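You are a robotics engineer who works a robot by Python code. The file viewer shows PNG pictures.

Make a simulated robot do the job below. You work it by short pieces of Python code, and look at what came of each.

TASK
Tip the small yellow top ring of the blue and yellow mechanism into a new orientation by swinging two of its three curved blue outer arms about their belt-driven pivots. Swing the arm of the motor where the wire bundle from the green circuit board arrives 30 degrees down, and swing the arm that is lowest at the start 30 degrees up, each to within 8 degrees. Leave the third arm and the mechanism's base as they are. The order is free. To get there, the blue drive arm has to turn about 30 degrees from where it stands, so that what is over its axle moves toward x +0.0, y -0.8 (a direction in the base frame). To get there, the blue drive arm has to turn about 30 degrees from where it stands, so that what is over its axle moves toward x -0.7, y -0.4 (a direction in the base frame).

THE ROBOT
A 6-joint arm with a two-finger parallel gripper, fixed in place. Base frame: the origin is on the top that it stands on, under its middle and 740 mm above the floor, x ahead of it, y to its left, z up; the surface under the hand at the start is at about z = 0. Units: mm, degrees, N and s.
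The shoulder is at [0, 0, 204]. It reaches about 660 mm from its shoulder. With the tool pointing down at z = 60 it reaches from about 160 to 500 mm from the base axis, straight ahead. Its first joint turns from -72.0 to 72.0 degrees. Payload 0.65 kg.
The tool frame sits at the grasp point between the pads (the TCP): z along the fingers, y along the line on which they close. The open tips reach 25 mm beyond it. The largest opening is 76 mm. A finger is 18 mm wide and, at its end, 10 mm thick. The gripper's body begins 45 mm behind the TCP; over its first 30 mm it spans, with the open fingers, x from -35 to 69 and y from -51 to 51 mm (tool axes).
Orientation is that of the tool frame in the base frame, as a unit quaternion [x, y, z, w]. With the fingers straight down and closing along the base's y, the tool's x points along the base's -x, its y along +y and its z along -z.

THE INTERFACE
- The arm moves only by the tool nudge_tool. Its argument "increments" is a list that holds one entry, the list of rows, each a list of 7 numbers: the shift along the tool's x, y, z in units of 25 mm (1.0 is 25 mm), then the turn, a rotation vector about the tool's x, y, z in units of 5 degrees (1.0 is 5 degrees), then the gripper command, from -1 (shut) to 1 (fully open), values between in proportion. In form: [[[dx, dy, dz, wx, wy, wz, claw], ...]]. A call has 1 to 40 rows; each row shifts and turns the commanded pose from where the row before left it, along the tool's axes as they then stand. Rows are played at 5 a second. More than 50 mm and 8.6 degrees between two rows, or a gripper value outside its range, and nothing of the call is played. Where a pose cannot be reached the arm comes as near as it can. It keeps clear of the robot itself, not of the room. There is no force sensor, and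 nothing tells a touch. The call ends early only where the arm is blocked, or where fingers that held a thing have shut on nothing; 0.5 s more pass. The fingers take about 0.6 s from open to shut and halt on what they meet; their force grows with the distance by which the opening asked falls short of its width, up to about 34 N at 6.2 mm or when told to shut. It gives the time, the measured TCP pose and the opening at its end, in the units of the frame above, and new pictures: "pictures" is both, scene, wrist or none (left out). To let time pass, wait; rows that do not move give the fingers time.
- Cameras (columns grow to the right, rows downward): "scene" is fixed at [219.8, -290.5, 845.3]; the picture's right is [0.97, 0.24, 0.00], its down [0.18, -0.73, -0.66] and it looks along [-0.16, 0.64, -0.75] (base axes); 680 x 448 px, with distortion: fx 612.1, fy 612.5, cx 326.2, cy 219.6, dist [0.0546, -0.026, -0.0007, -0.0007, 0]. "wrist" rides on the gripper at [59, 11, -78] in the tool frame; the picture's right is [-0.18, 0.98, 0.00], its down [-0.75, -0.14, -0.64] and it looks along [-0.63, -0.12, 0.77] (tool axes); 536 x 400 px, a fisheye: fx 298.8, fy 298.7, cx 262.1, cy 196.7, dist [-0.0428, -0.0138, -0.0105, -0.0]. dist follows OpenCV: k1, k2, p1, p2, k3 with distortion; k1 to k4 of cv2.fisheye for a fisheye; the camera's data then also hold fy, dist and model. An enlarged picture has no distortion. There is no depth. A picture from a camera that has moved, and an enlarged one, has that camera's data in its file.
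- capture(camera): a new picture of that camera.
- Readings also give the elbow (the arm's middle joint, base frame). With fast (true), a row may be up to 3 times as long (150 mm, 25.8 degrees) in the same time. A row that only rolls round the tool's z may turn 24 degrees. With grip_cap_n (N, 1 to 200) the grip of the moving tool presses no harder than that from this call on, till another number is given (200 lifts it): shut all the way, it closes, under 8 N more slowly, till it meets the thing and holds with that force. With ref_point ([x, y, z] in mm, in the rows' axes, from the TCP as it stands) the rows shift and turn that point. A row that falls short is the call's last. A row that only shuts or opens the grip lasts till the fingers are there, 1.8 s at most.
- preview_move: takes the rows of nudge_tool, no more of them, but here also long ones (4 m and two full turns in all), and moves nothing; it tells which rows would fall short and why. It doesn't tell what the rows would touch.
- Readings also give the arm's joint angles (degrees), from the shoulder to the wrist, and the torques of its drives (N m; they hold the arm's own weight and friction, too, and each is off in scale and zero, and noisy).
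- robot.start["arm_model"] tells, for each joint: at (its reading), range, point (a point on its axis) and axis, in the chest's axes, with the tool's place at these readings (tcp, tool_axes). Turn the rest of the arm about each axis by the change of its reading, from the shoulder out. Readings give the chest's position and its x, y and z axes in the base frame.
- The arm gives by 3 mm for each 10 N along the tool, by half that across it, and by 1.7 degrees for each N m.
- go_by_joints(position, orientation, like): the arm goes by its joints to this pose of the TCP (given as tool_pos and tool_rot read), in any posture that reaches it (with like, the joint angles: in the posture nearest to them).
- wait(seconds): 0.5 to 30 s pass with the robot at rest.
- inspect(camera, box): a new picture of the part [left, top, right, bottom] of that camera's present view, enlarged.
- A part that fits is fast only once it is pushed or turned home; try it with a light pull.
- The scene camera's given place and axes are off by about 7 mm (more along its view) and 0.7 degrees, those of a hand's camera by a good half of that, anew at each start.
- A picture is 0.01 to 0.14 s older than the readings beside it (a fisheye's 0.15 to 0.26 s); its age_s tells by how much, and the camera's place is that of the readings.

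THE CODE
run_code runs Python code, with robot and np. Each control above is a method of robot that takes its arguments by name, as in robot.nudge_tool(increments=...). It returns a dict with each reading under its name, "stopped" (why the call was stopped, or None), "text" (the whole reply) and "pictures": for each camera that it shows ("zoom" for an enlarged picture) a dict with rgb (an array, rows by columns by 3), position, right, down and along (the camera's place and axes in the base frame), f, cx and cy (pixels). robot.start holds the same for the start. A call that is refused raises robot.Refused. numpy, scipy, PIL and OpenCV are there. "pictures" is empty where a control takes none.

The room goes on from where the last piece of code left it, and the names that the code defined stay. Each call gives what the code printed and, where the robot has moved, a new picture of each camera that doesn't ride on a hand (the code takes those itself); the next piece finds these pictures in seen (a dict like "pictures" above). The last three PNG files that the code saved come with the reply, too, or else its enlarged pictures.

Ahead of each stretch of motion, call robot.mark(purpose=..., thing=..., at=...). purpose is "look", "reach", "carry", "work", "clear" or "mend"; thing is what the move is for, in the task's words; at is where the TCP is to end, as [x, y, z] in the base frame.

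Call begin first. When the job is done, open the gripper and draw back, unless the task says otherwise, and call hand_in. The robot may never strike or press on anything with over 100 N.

Request:
begin()

```text
The code runs in /workdir/runs/start0.
t: 0.0
tool_pos: [123.6, 191.7, 317.5]
tool_rot: [0.0, 1.0, 0.001, -0.001]
grip_width: 76.0
joint angles: [-57.2, -15.0, 0.0, 64.1, 0.1, 90.0, 57.2]
joint torques: [0.13, -2.7, 0.16, -3.95, 0.02, 0.0, 0.01]
elbow: [-27.0, -43.5, 396.6]
chest position: [0.5, -0.2, 204.3]
chest axes: [[1.0, -0.0002, 0.0], [0.0002, 1.0, 0.0], [0.0, 0.0, 1.0]]
at 0 s; pictures: scene
```

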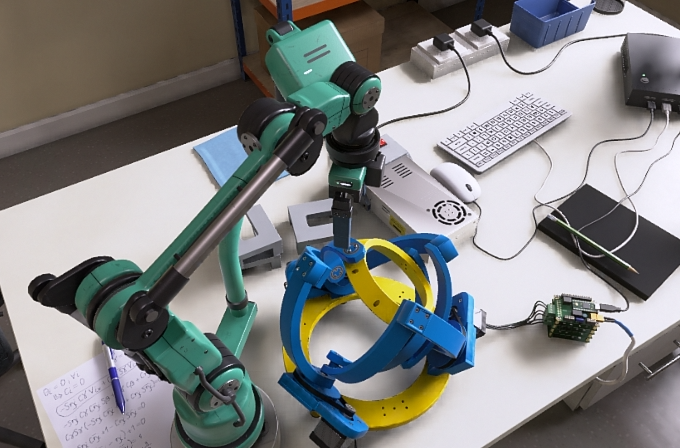

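```python
from PIL import Image
import json
print({k:v for k,v in robot.start.items() if k!='pictures'})
for k,v in robot.start['pictures'].items(): print(k,{a:b for a,b in v.items() if a!='rgb'})
r=robot.inspect(camera='scene',box=[260,210,520,448])
z1=r['pictures']['zoom']; print({a:b for a,b in z1.items() if a!='rgb'}, z1['rgb'].shape)
Image.fromarray(z1['rgb']).save('z1.png')
r=robot.capture(camera='wrist')
w0=r['pictures']['wrist'];print({a:b for a,b in w0.items() if a!='rgb'})
Image.fromarray(w0['rgb']).resize((1072,800),Image.LANCZOS).save('w0.png')
```

```text
{'stopped': None, 'text': 't: 0.0\ntool_pos: [123.6, 191.7, 317.5]\ntool_rot: [0.0, 1.0, 0.001, -0.001]\ngrip_width: 76.0\njoint angles: [-57.2, -15.0, 0.0, 64.1, 0.1, 90.0, 57.2]\njoint torques: [0.13, -2.7, 0.16, -3.95, 0.02, 0.0, 0.01]\nelbow: [-27.0, -43.5, 396.6]\nchest position: [0.5, -0.2, 204.3]\nchest axes: [[1.0, -0.0002, 0.0], [0.0002, 1.0, 0.0], [0.0, 0.0, 1.0]]', 't': 0.0, 'tool_pos': [123.6, 191.7, 317.5], 'tool_rot': [0.0, 1.0, 0.001, -0.001], 'grip_width': 76.0, 'joint angles': [-57.2, -15.0, 0.0, 64.1, 0.1, 90.0, 57.2], 'joint torques': [0.13, -2.7, 0.16, -3.95, 0.02, 0.0, 0.01], 'elbow': [-27.0, -43.5, 396.6], 'chest position': [0.5, -0.2, 204.3], 'chest axes': [[1.0, -0.0002, 0.0], [0.0002, 1.0, 0.0], [0.0, 0.0, 1.0]], 'arm_model': {'at': [-57.18, -15.05, 0.0, 64.13, 0.12, 90.05, 57.19], 'range': [[-69.0, 69.0], [-52.0, 84.0], [0.0, 0.0], [28.0, 167.0], [-164.0, 164.0], [-115.0, 115.0], [-172.0, 172.0]], 'point': [[0.0, 0.0, -104.0], [0.0, 0.0, 0.0], [-8.4, -13.1, 58.0], [-28.1, -43.6, 193.2], [69.4, 107.6, 280.4], [123.6, 191.6, 280.4], [123.5, 191.6, 221.4]], 'axis': [[0.0, 0.0, -1.0], [0.0, 0.0, 0.0], [0.0, 0.0, 0.0], [0.0, 0.0, 0.0], [0.5421, 0.8403, 0.0], [-0.8403, 0.5421, 0.002], [-0.0022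, 0.0004, -1.0]], 'slides': [False, False, False, False, False, False, False], 'tcp': [123.3, 191.7, 114.4], 'tool_axes': [[-1.0, 0.0002, 0.0022], [0.0002, 1.0, 0.0004], [-0.0022, 0.0004, -1.0]]}}
scene {'position': array([ 219.8, -290.5,  845.3]), 'right': array([0.971, 0.239, 0.   ]), 'down': array([ 0.1802, -0.7322, -0.6568]), 'along': array([-0.157 ,  0.6378, -0.754 ]), 'f': 612.1, 'cx': 326.2, 'cy': 219.6, 'fy': 612.5, 'dist': array([ 0.0546, -0.026 , -0.0007, -0.0007,  0.    ]), 'model': 'radial', 'age_s': 0.043}
wrist {'position': array([ 63.8, 203.2, 396.6]), 'right': array([1.852e-01, 9.827e-01, 4.000e-04]), 'down': array([ 0.7538, -0.1424,  0.6415]), 'along': array([ 0.6305, -0.1185, -0.767 ]), 'f': 298.8, 'cx': 262.1, 'cy': 196.7, 'fy': 298.7, 'dist': array([-0.0428, -0.0138, -0.0105, -0.    ]), 'model': 'fisheye', 'age_s': 0.169}
{'position': array([ 219.8, -290.5,  845.3]), 'right': array([0.971, 0.239, 0.   ]), 'down': array([ 0.1802, -0.7322, -0.6568]), 'along': array([-0.157 ,  0.6378, -0.754 ]), 'f': 1163.1, 'cx': 219.5, 'cy': 18.1, 'age_s': 0.043} (449, 680, 3)
{'position': array([ 63.8, 203.2, 396.6]), 'right': array([1.852e-01, 9.827e-01, 4.000e-04]), 'down': array([ 0.7538, -0.1424,  0.6415]), 'along': array([ 0.6305, -0.1185, -0.767 ]), 'f': 298.8, 'cx': 262.1, 'cy': 196.7, 'fy': 298.7, 'dist': array([-0.0428, -0.0138, -0.0105, -0.    ]), 'model': 'fisheye', 'age_s': 0.169}
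at 0 s; pictures: z1.png, w0.png
```

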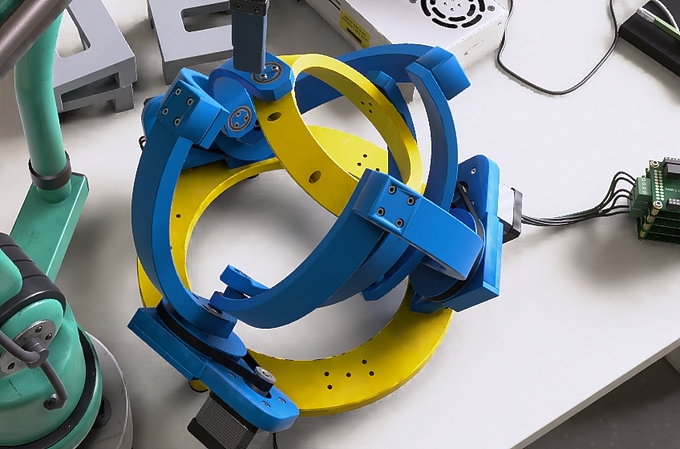

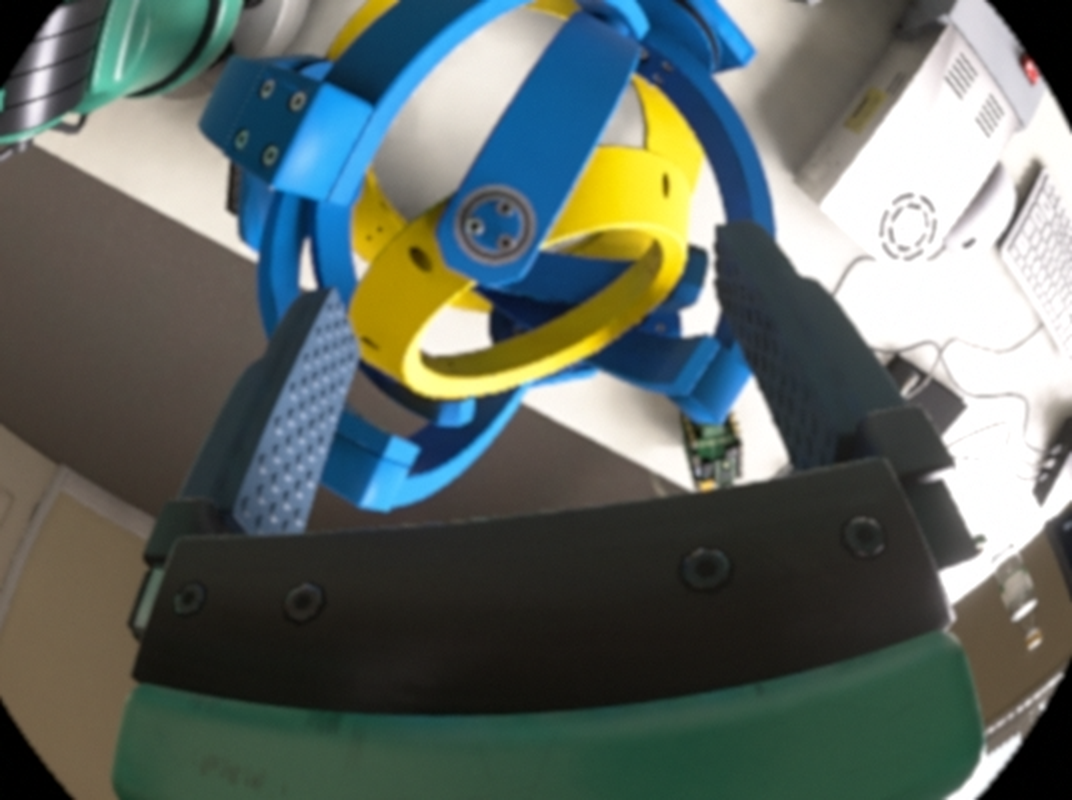

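```python
Z={}
def zoom(name,cam,box):
    r=robot.inspect(camera=cam,box=box); z=r['pictures']['zoom']; Z[name]=z
    Image.fromarray(z['rgb']).save(name+'.png'); print(name,z['rgb'].shape,z['f'],z['cx'],z['cy']); return z
zoom('za','scene',[385,270,525,385])
zoom('zb','scene',[265,340,405,448])
zoom('zc','scene',[265,220,405,320])
```

```text
za (449, 680, 3) 2400.0 -162.9 -196.7
zb (449, 680, 3) 2574.9 303.0 -505.2
zc (449, 680, 3) 2754.3 300.2 -1.9
at 0 s; pictures: za.png, zb.png, zc.png
```

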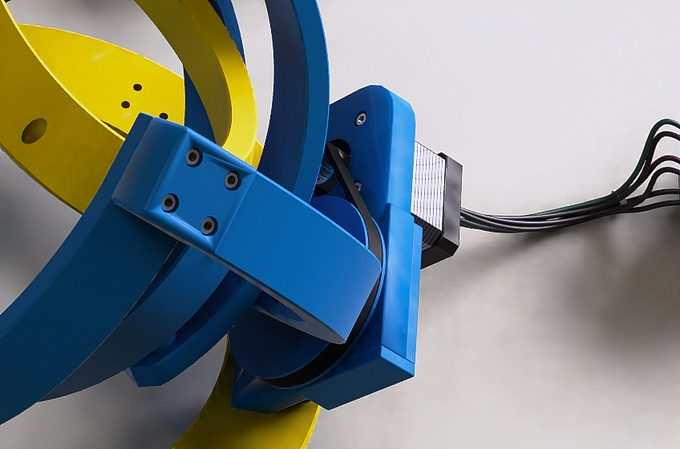

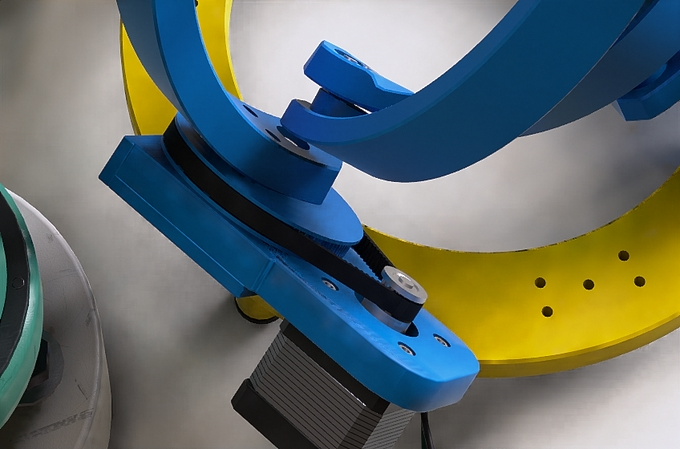

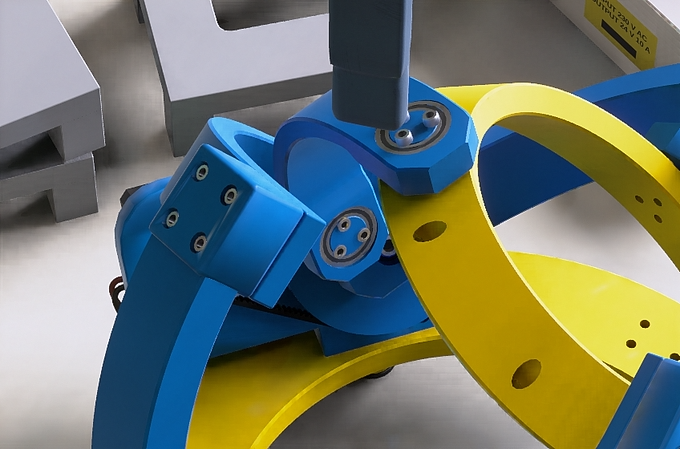

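```python
zoom('zd','scene',[370,215,490,295])
zoom('ze','wrist',[90,0,290,150])
zoom('zf','wrist',[230,60,430,240])
```

```text
zd (449, 680, 3) 3438.6 -241.6 26.0
ze (536, 536, 3) 544.0 473.9 582.1
zf (536, 536, 3) 641.5 75.1 401.8
at 0 s; pictures: zd.png, ze.png, zf.png
```

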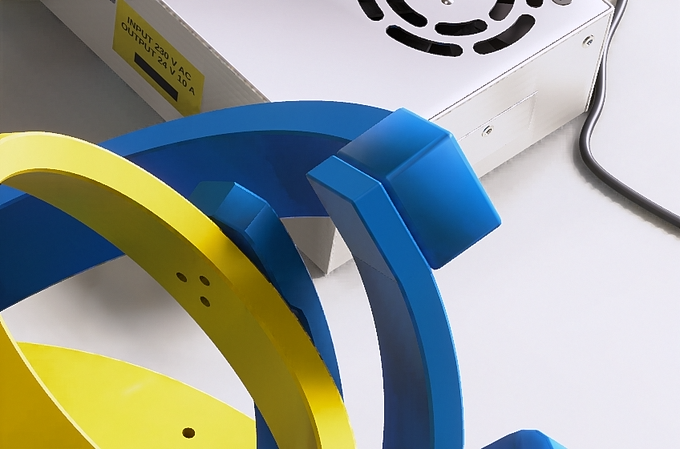

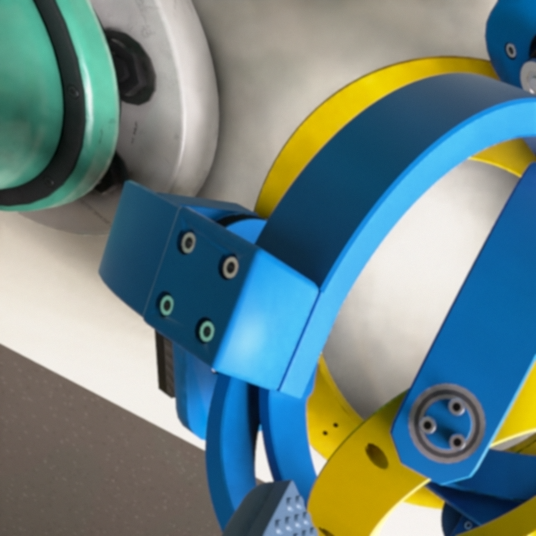

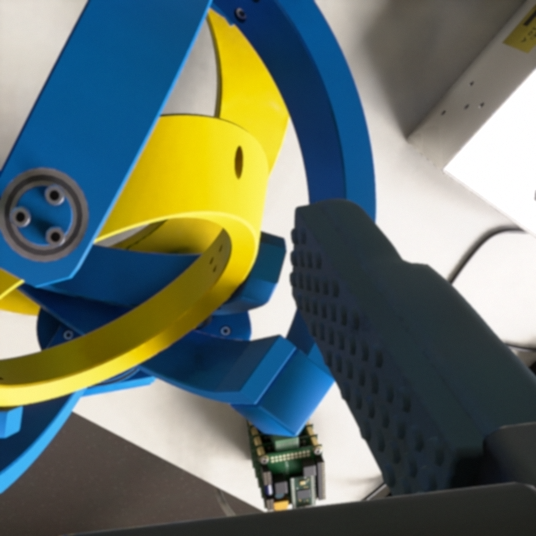

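```python
zoom('zg','wrist',[120,130,300,270])
zoom('zh','wrist',[90,0,430,270])
zoom('zi','scene',[320,320,480,440])
```

```text
zg (536, 536, 3) 803.7 430.7 257.2
zh (536, 536, 3) 313.3 272.9 378.3
zi (449, 680, 3) 2309.9 62.4 -377.3
at 0 s; pictures: zg.png, zh.png, zi.png
```

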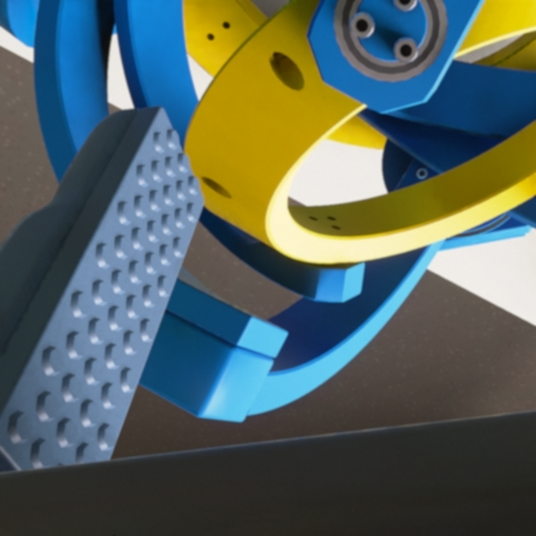

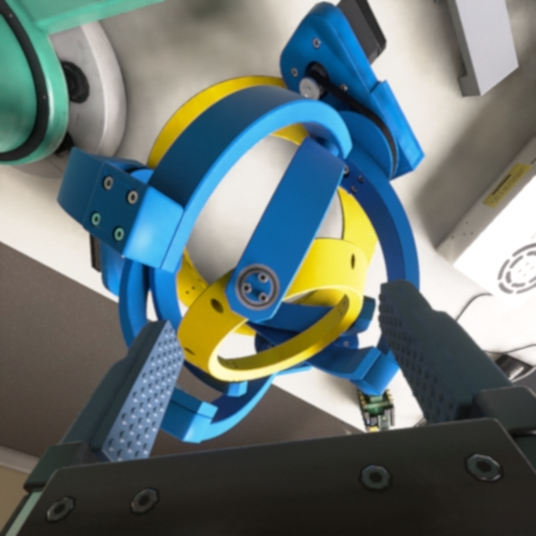

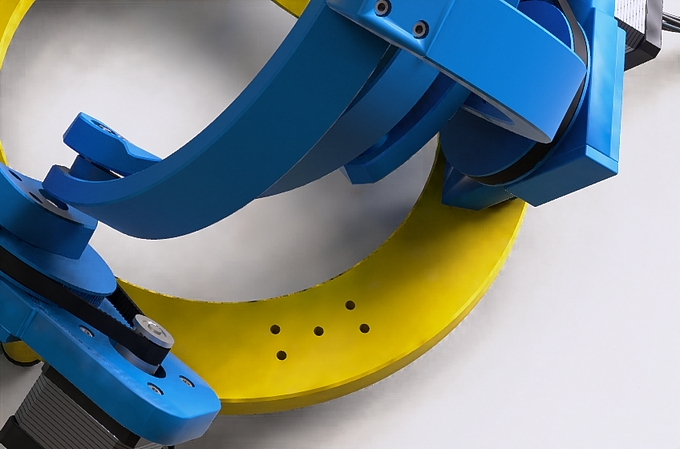

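```python
import cv2
from scipy.spatial.transform import Rotation as Rot
from scipy.optimize import least_squares
np.set_printoptions(precision=2,suppress=True)
Z['z1']=z1
def ray(z,u,v):
    d=z['along']+z['right']*(u-z['cx'])/z['f']+z['down']*(v-z['cy'])/z['f']
    return np.array(z['position'],float),d/np.linalg.norm(d)
def proj(z,P):
    P=np.atleast_2d(P)-z['position']
    x=P@z['right'];y=P@z['down'];w=P@z['along']
    return np.stack([z['cx']+z['f']*x/w,z['cy']+z['f']*y/w],-1)
def tri(*obs):
    A=np.zeros((3,3));b=np.zeros(3);R=[]
    for n,u,v in obs:
        o,d=ray(Z[n],u,v);M=np.eye(3)-np.outer(d,d);A+=M;b+=M@o;R.append((o,M))
    p=np.linalg.solve(A,b)
    return p,[round(float(np.linalg.norm(M@(p-o))),1) for o,M in R]
def onz(n,u,v,h):
    o,d=ray(Z[n],u,v);return o+d*(h-o[2])/d[2]
for a,b in [((201,172),(230,267)),((229,196),(206,331)),((172,218),(187,242)),((199,242),(166,305)),((412,126),(447,423))]:
    print(tri(('zc',*a),('ze',*b)))
print('C corner',tri(('zd',501,222),('zf',292,436)))
print('C inner corner',tri(('zd',307,175),('zf',279,336)))
print(proj(Z['zc'],[[123.6,191.7-38,292.5],[123.6,191.7-48,292.5],[123.6,191.7+38,292.5]]))
def big(name,box,s=3,out=None):
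    im=Image.fromarray(Z[name]['rgb']).crop(box); im=im.resize((im.width*s,im.height*s),Image.LANCZOS); im.save(out or name+'_c.png')
zoom('zj','wrist',[250,0,400,70])
zoom('zk','scene',[270,215,520,448])
Image.fromarray(Z['zh']['rgb']).resize((1340,1340),Image.LANCZOS).save('zh_big.png')
```

```text
(array([ 81.46, 143.58, 251.69]), [3.7, 3.7])
(array([ 92.27, 133.68, 256.84]), [3.5, 3.5])
(array([ 75.74, 132.59, 243.73]), [4.0, 4.0])
(array([ 86.46, 122.91, 248.85]), [3.7, 3.7])
(array([133.16, 183.39, 237.02]), [2.5, 2.5])
C corner (array([275.  , 259.62, 180.46]), [5.1, 5.1])
C inner corner (array([224.48, 258.11, 178.46]), [0.4, 0.4])
[[ 349.31   77.05]
 [ 340.47  106.21]
 [ 411.71 -128.66]]
zj (536, 536, 3) 780.4 38.0 800.9
zk (449, 680, 3) 1188.5 207.2 8.7
at 0 s; pictures: zj.png, zk.png, zh_big.png
```

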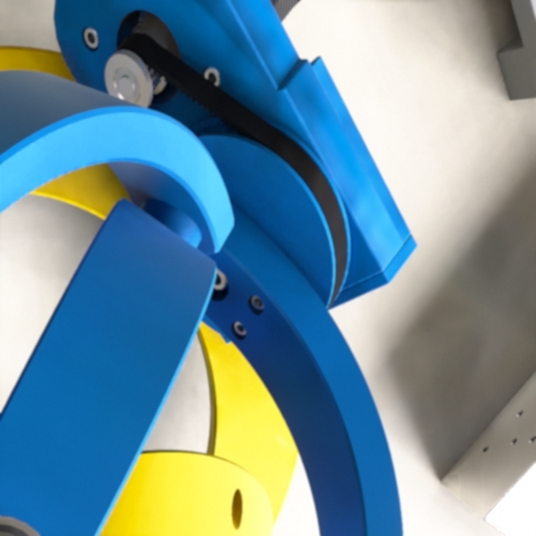

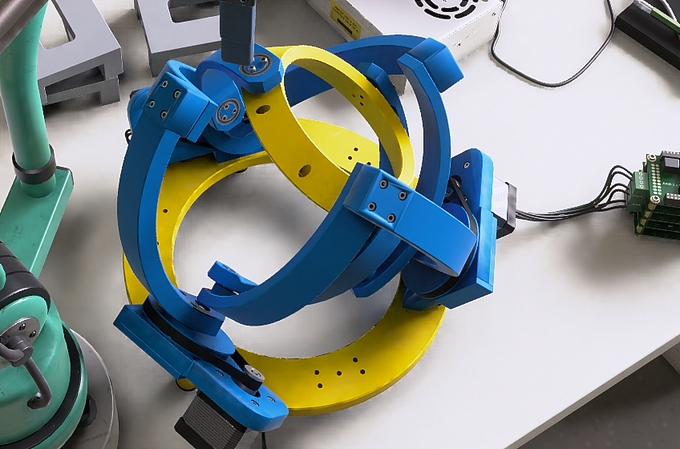

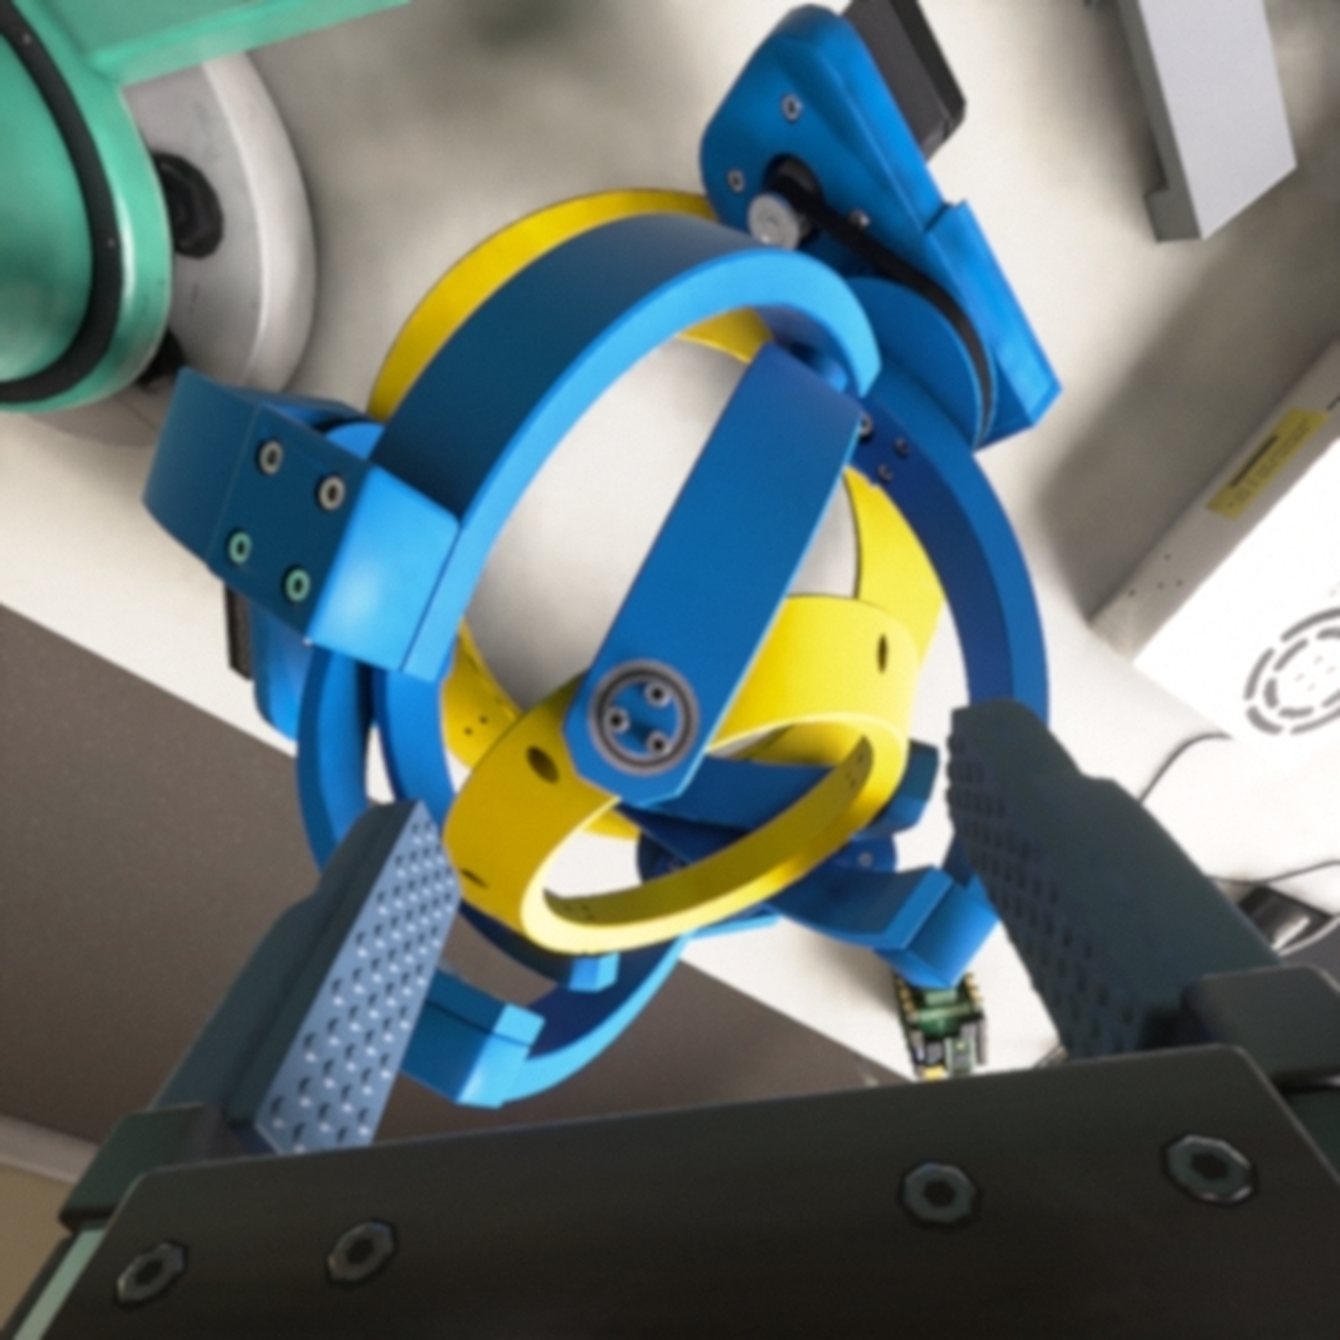

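```python
from PIL import ImageDraw
P0=np.array(robot.start['tool_pos']);R0=Rot.from_quat(robot.start['tool_rot']).as_matrix()
def draw(z,lines,out,s=2,pts=None):
    im=Image.fromarray(z['rgb']);im=im.resize((im.width*s,im.height*s),Image.LANCZOS);d=ImageDraw.Draw(im)
    for L,col in lines:
        L=np.atleast_2d(L)
        if ((L-z['position'])@z['along']).min()<5: continue
        q=(proj(z,L)+0.5)*s-0.5
        if len(q)==1: d.ellipse([q[0,0]-3,q[0,1]-3,q[0,0]+3,q[0,1]+3],outline=col)
        else: d.line([tuple(x) for x in q],fill=col,width=1)
    im.save(out)
def boxlines(o,R,lo,hi):
    out=[]
    for ax in range(3):
        a,b=[i for i in range(3) if i!=ax]
        for va in (lo[a],hi[a]):
            for vb in (lo[b],hi[b]):
                p=np.zeros((2,3));p[:,a]=va;p[:,b]=vb;p[0,ax]=lo[ax];p[1,ax]=hi[ax];out.append(o+p@R.T)
    return out
def fingers(P,R,w): return boxlines(P,R,[-9,w/2,-45],[9,w/2+10,25])+boxlines(P,R,[-9,-w/2-10,-45],[9,-w/2,25])
zoom('zl','scene',[290,165,410,255])
zoom('zm','scene',[150,360,300,448])
draw(Z['zl'],[(l,'red') for l in fingers(P0,R0,76)],'o1.png')
draw(Z['zh'],[(l,'red') for l in fingers(P0,R0,76)],'o2.png')
t=np.linspace(0,2*np.pi,60)
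draw(Z['zm'],[(np.c_[r_*np.cos(t),r_*np.sin(t),t*0+h],'red') for r_,h in[(75,0),(75,10)]],'o3.png')
```

```text
zl (449, 680, 3) 3058.6 221.0 272.4
zm (449, 680, 3) 2794.4 798.5 -608.8
at 0 s; pictures: o1.png, o2.png, o3.png
```

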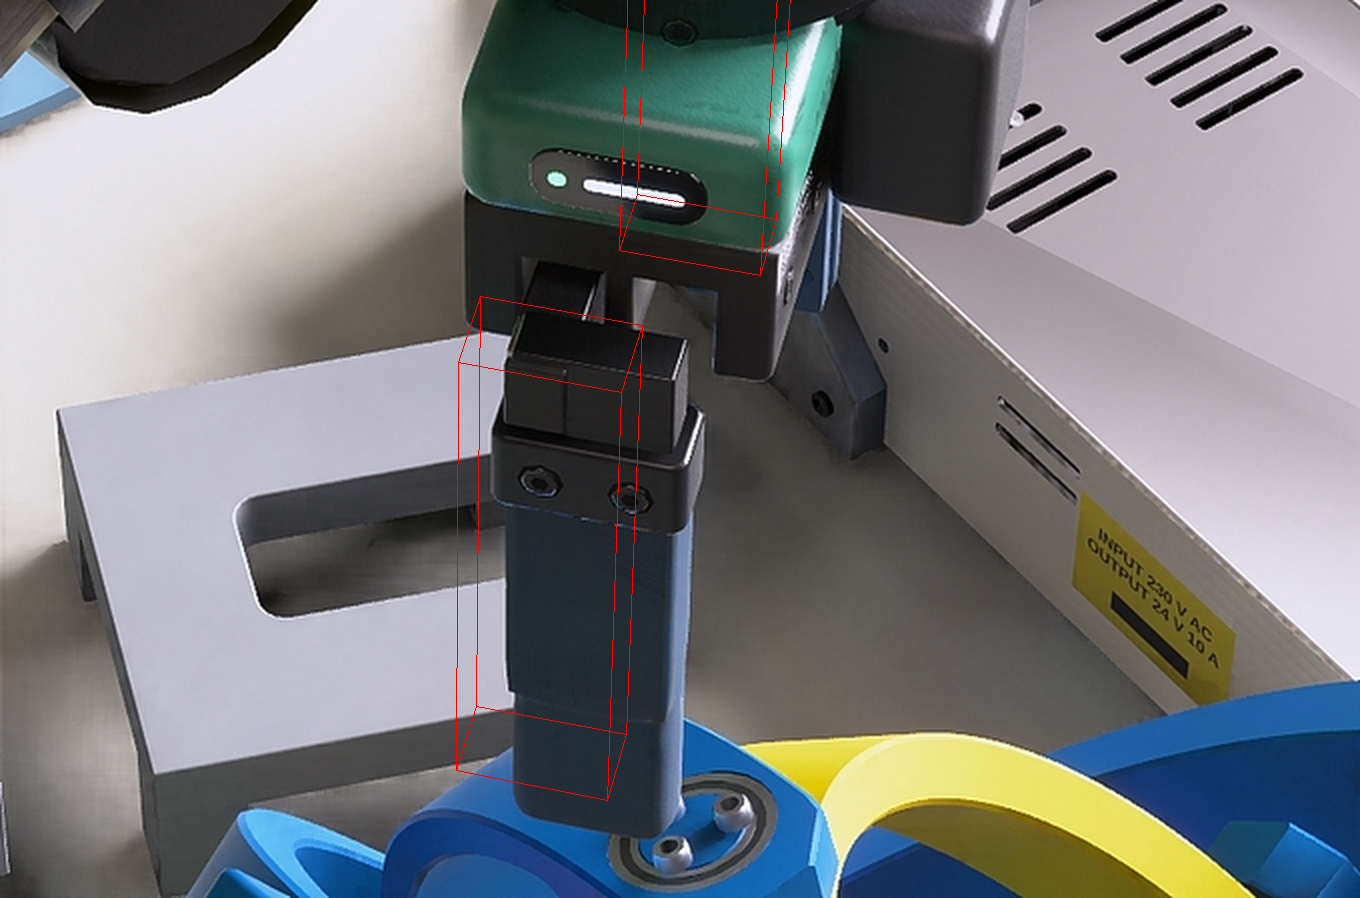

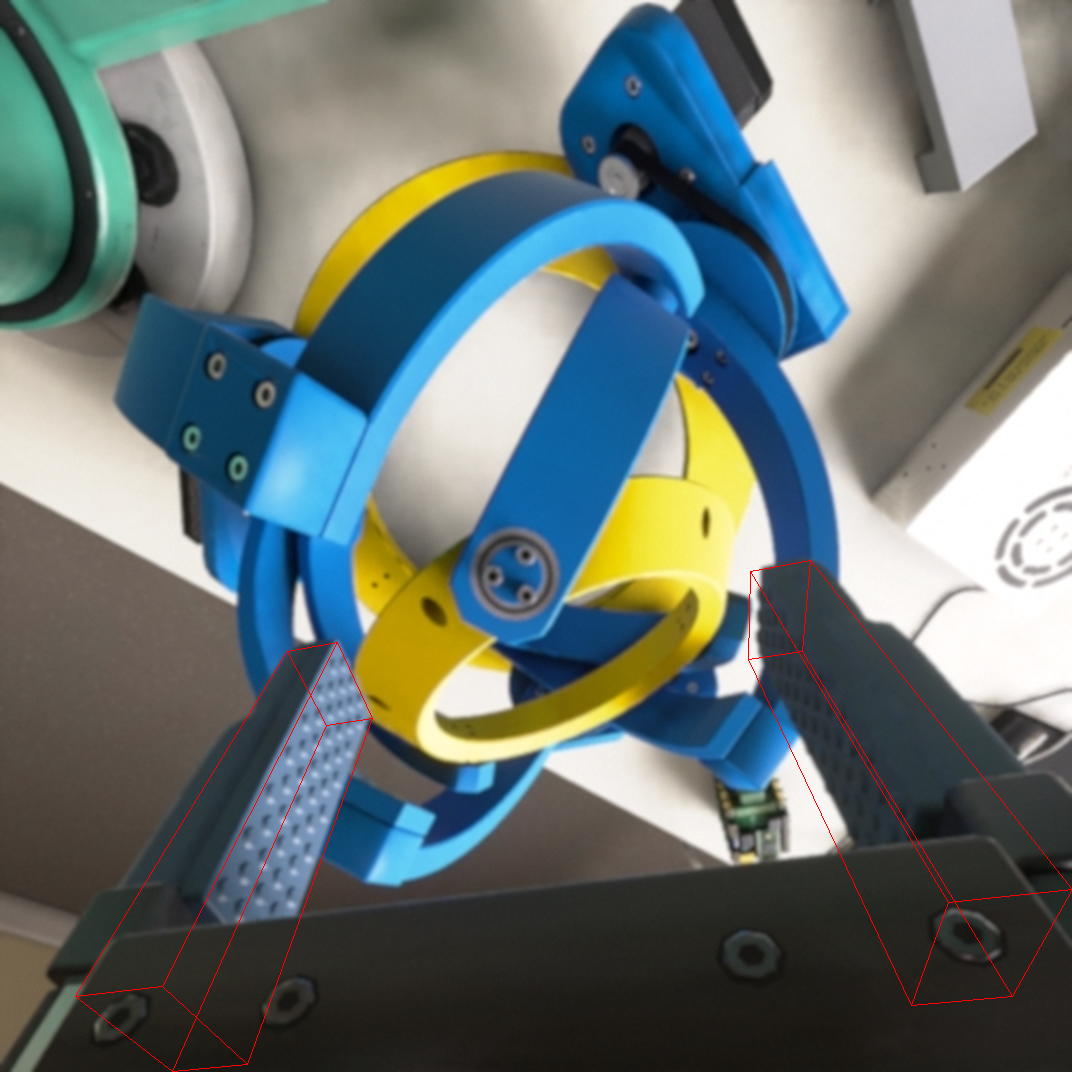

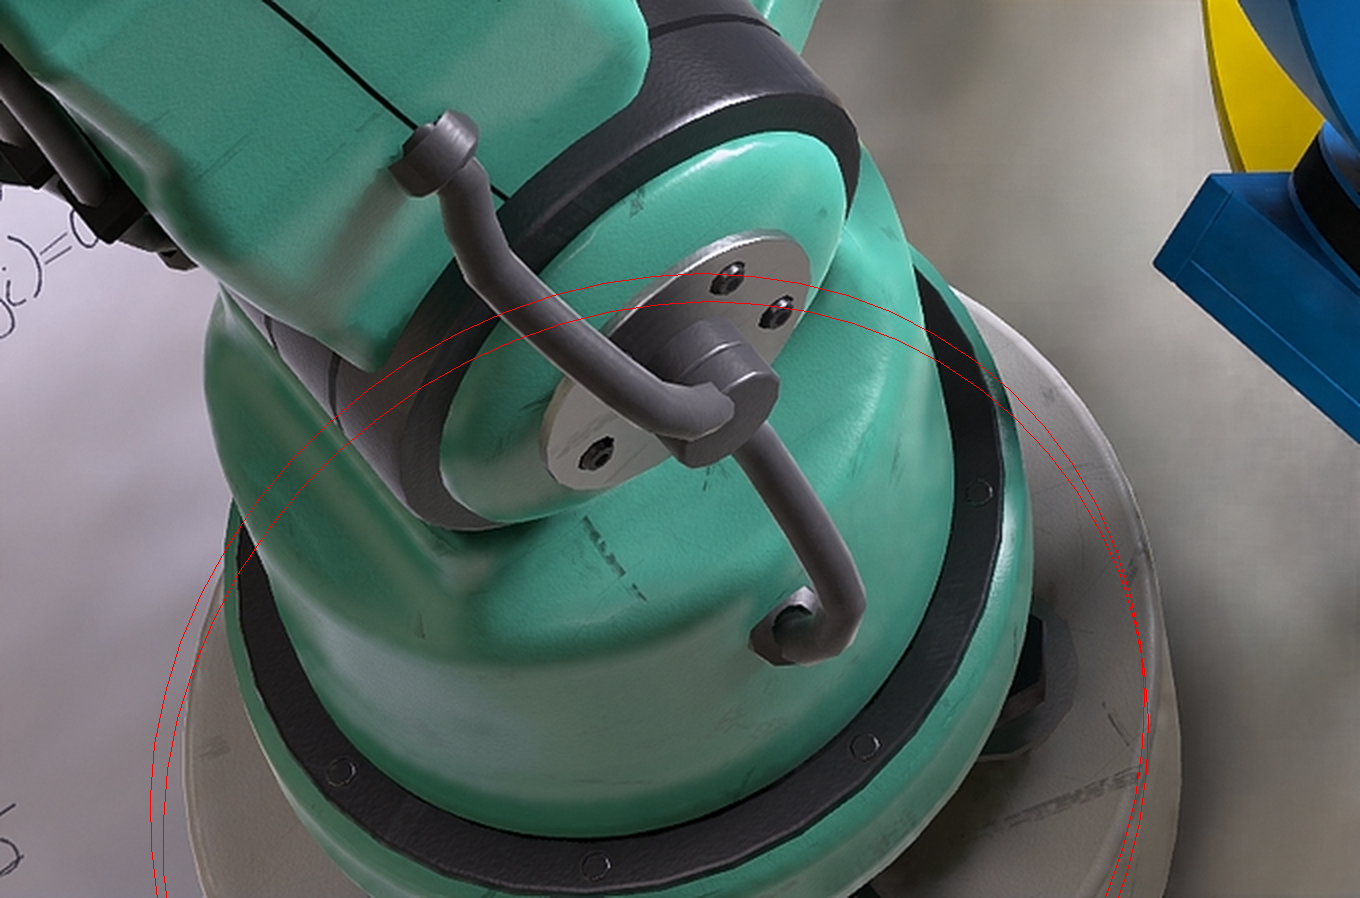

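```python
zoom('zn','wrist',[255,-0,390,60]) if False else None
for n in ['za','zb','zd']:
    Image.fromarray(Z[n]['rgb']).resize((1360,898),Image.LANCZOS).save(n+'_2.png')
```

```text
at 0 s; pictures: za_2.png, zb_2.png, zd_2.png
```

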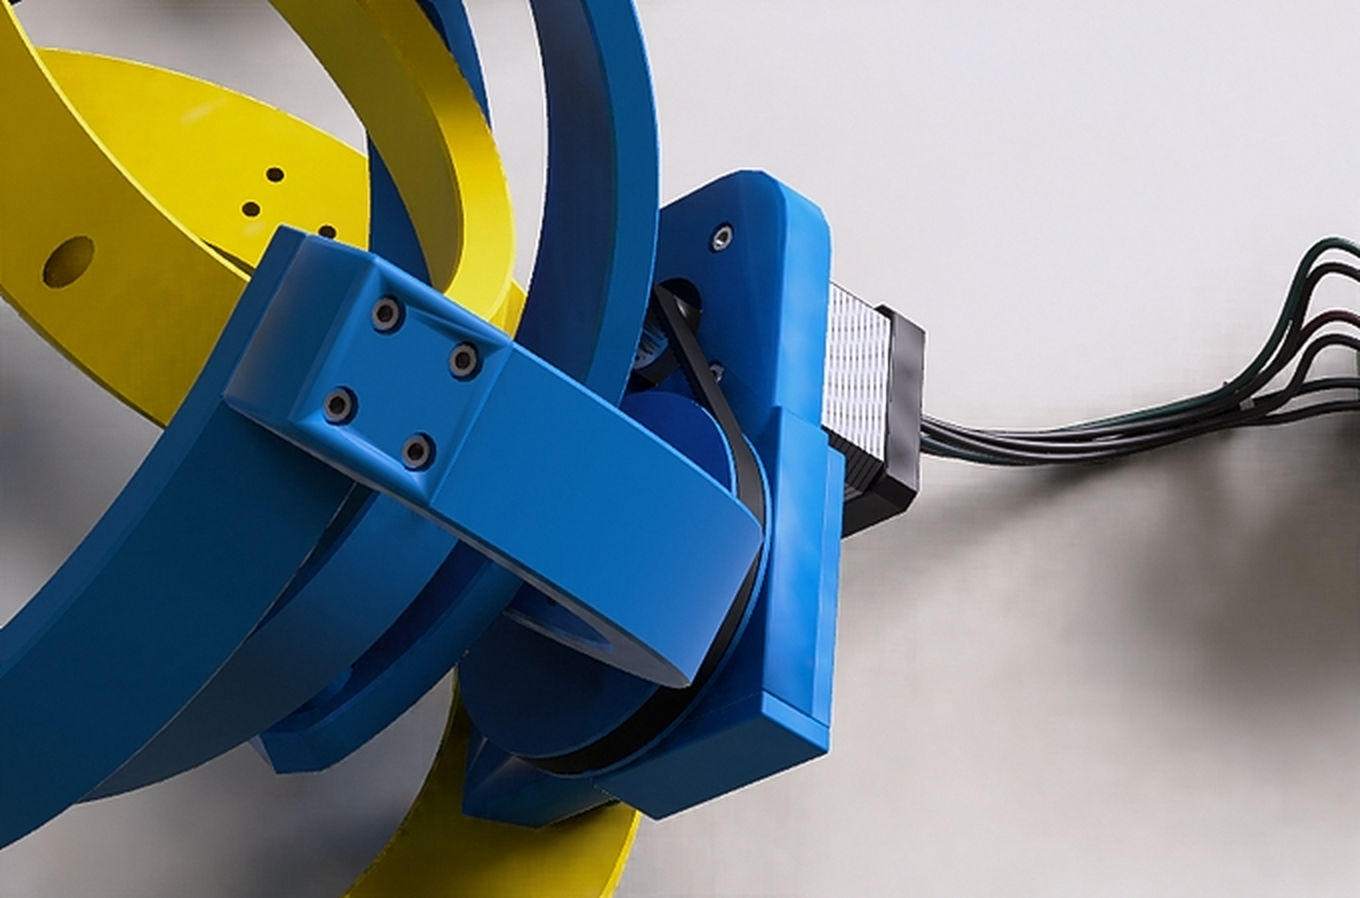

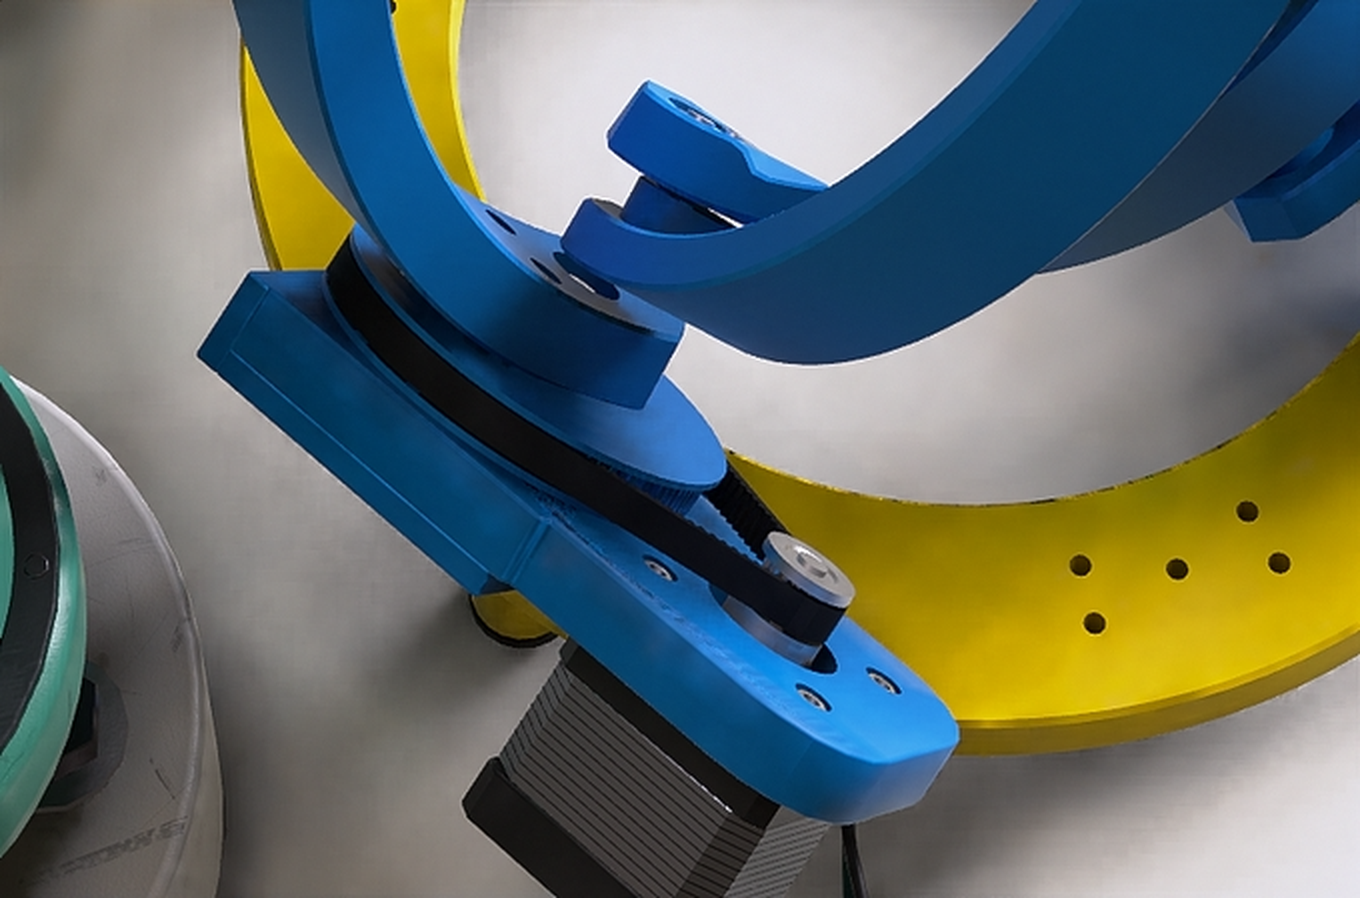

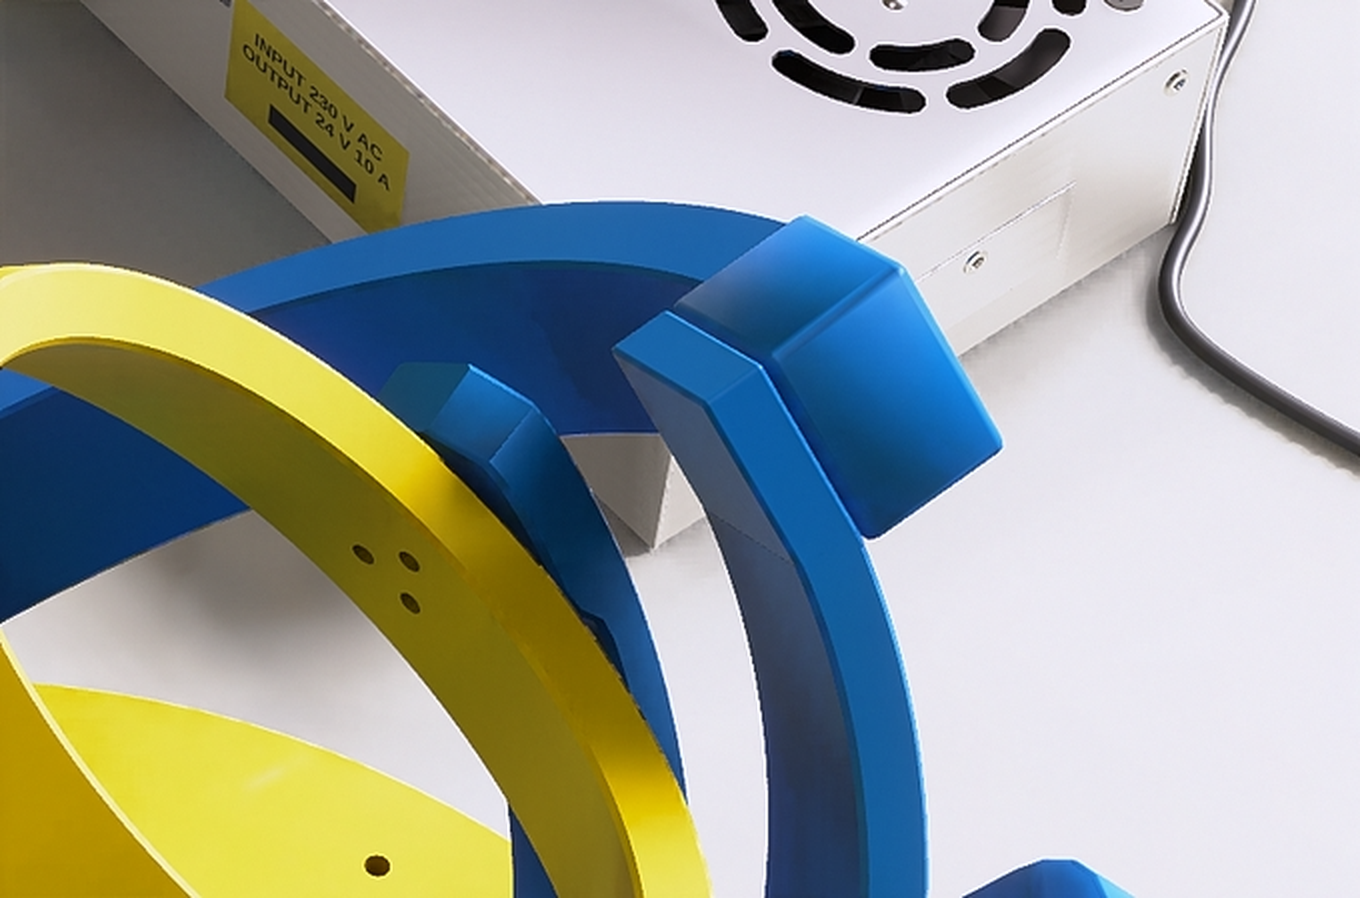

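```python
zoom('zo','wrist',[300,130,400,220])
zoom('zp','wrist',[150,180,250,270])
zoom('zq','wrist',[95,20,200,125])
for n in ['zo','zp','zq']:
    Image.fromarray(Z[n]['rgb']).resize((1072,1072),Image.LANCZOS).save(n+'.png')
```

```text
zo (536, 536, 3) 1385.6 -177.6 381.1
zp (536, 536, 3) 1462.4 595.3 116.4
zq (536, 536, 3) 928.5 731.2 767.5
at 0 s; pictures: zo.png, zp.png, zq.png
```

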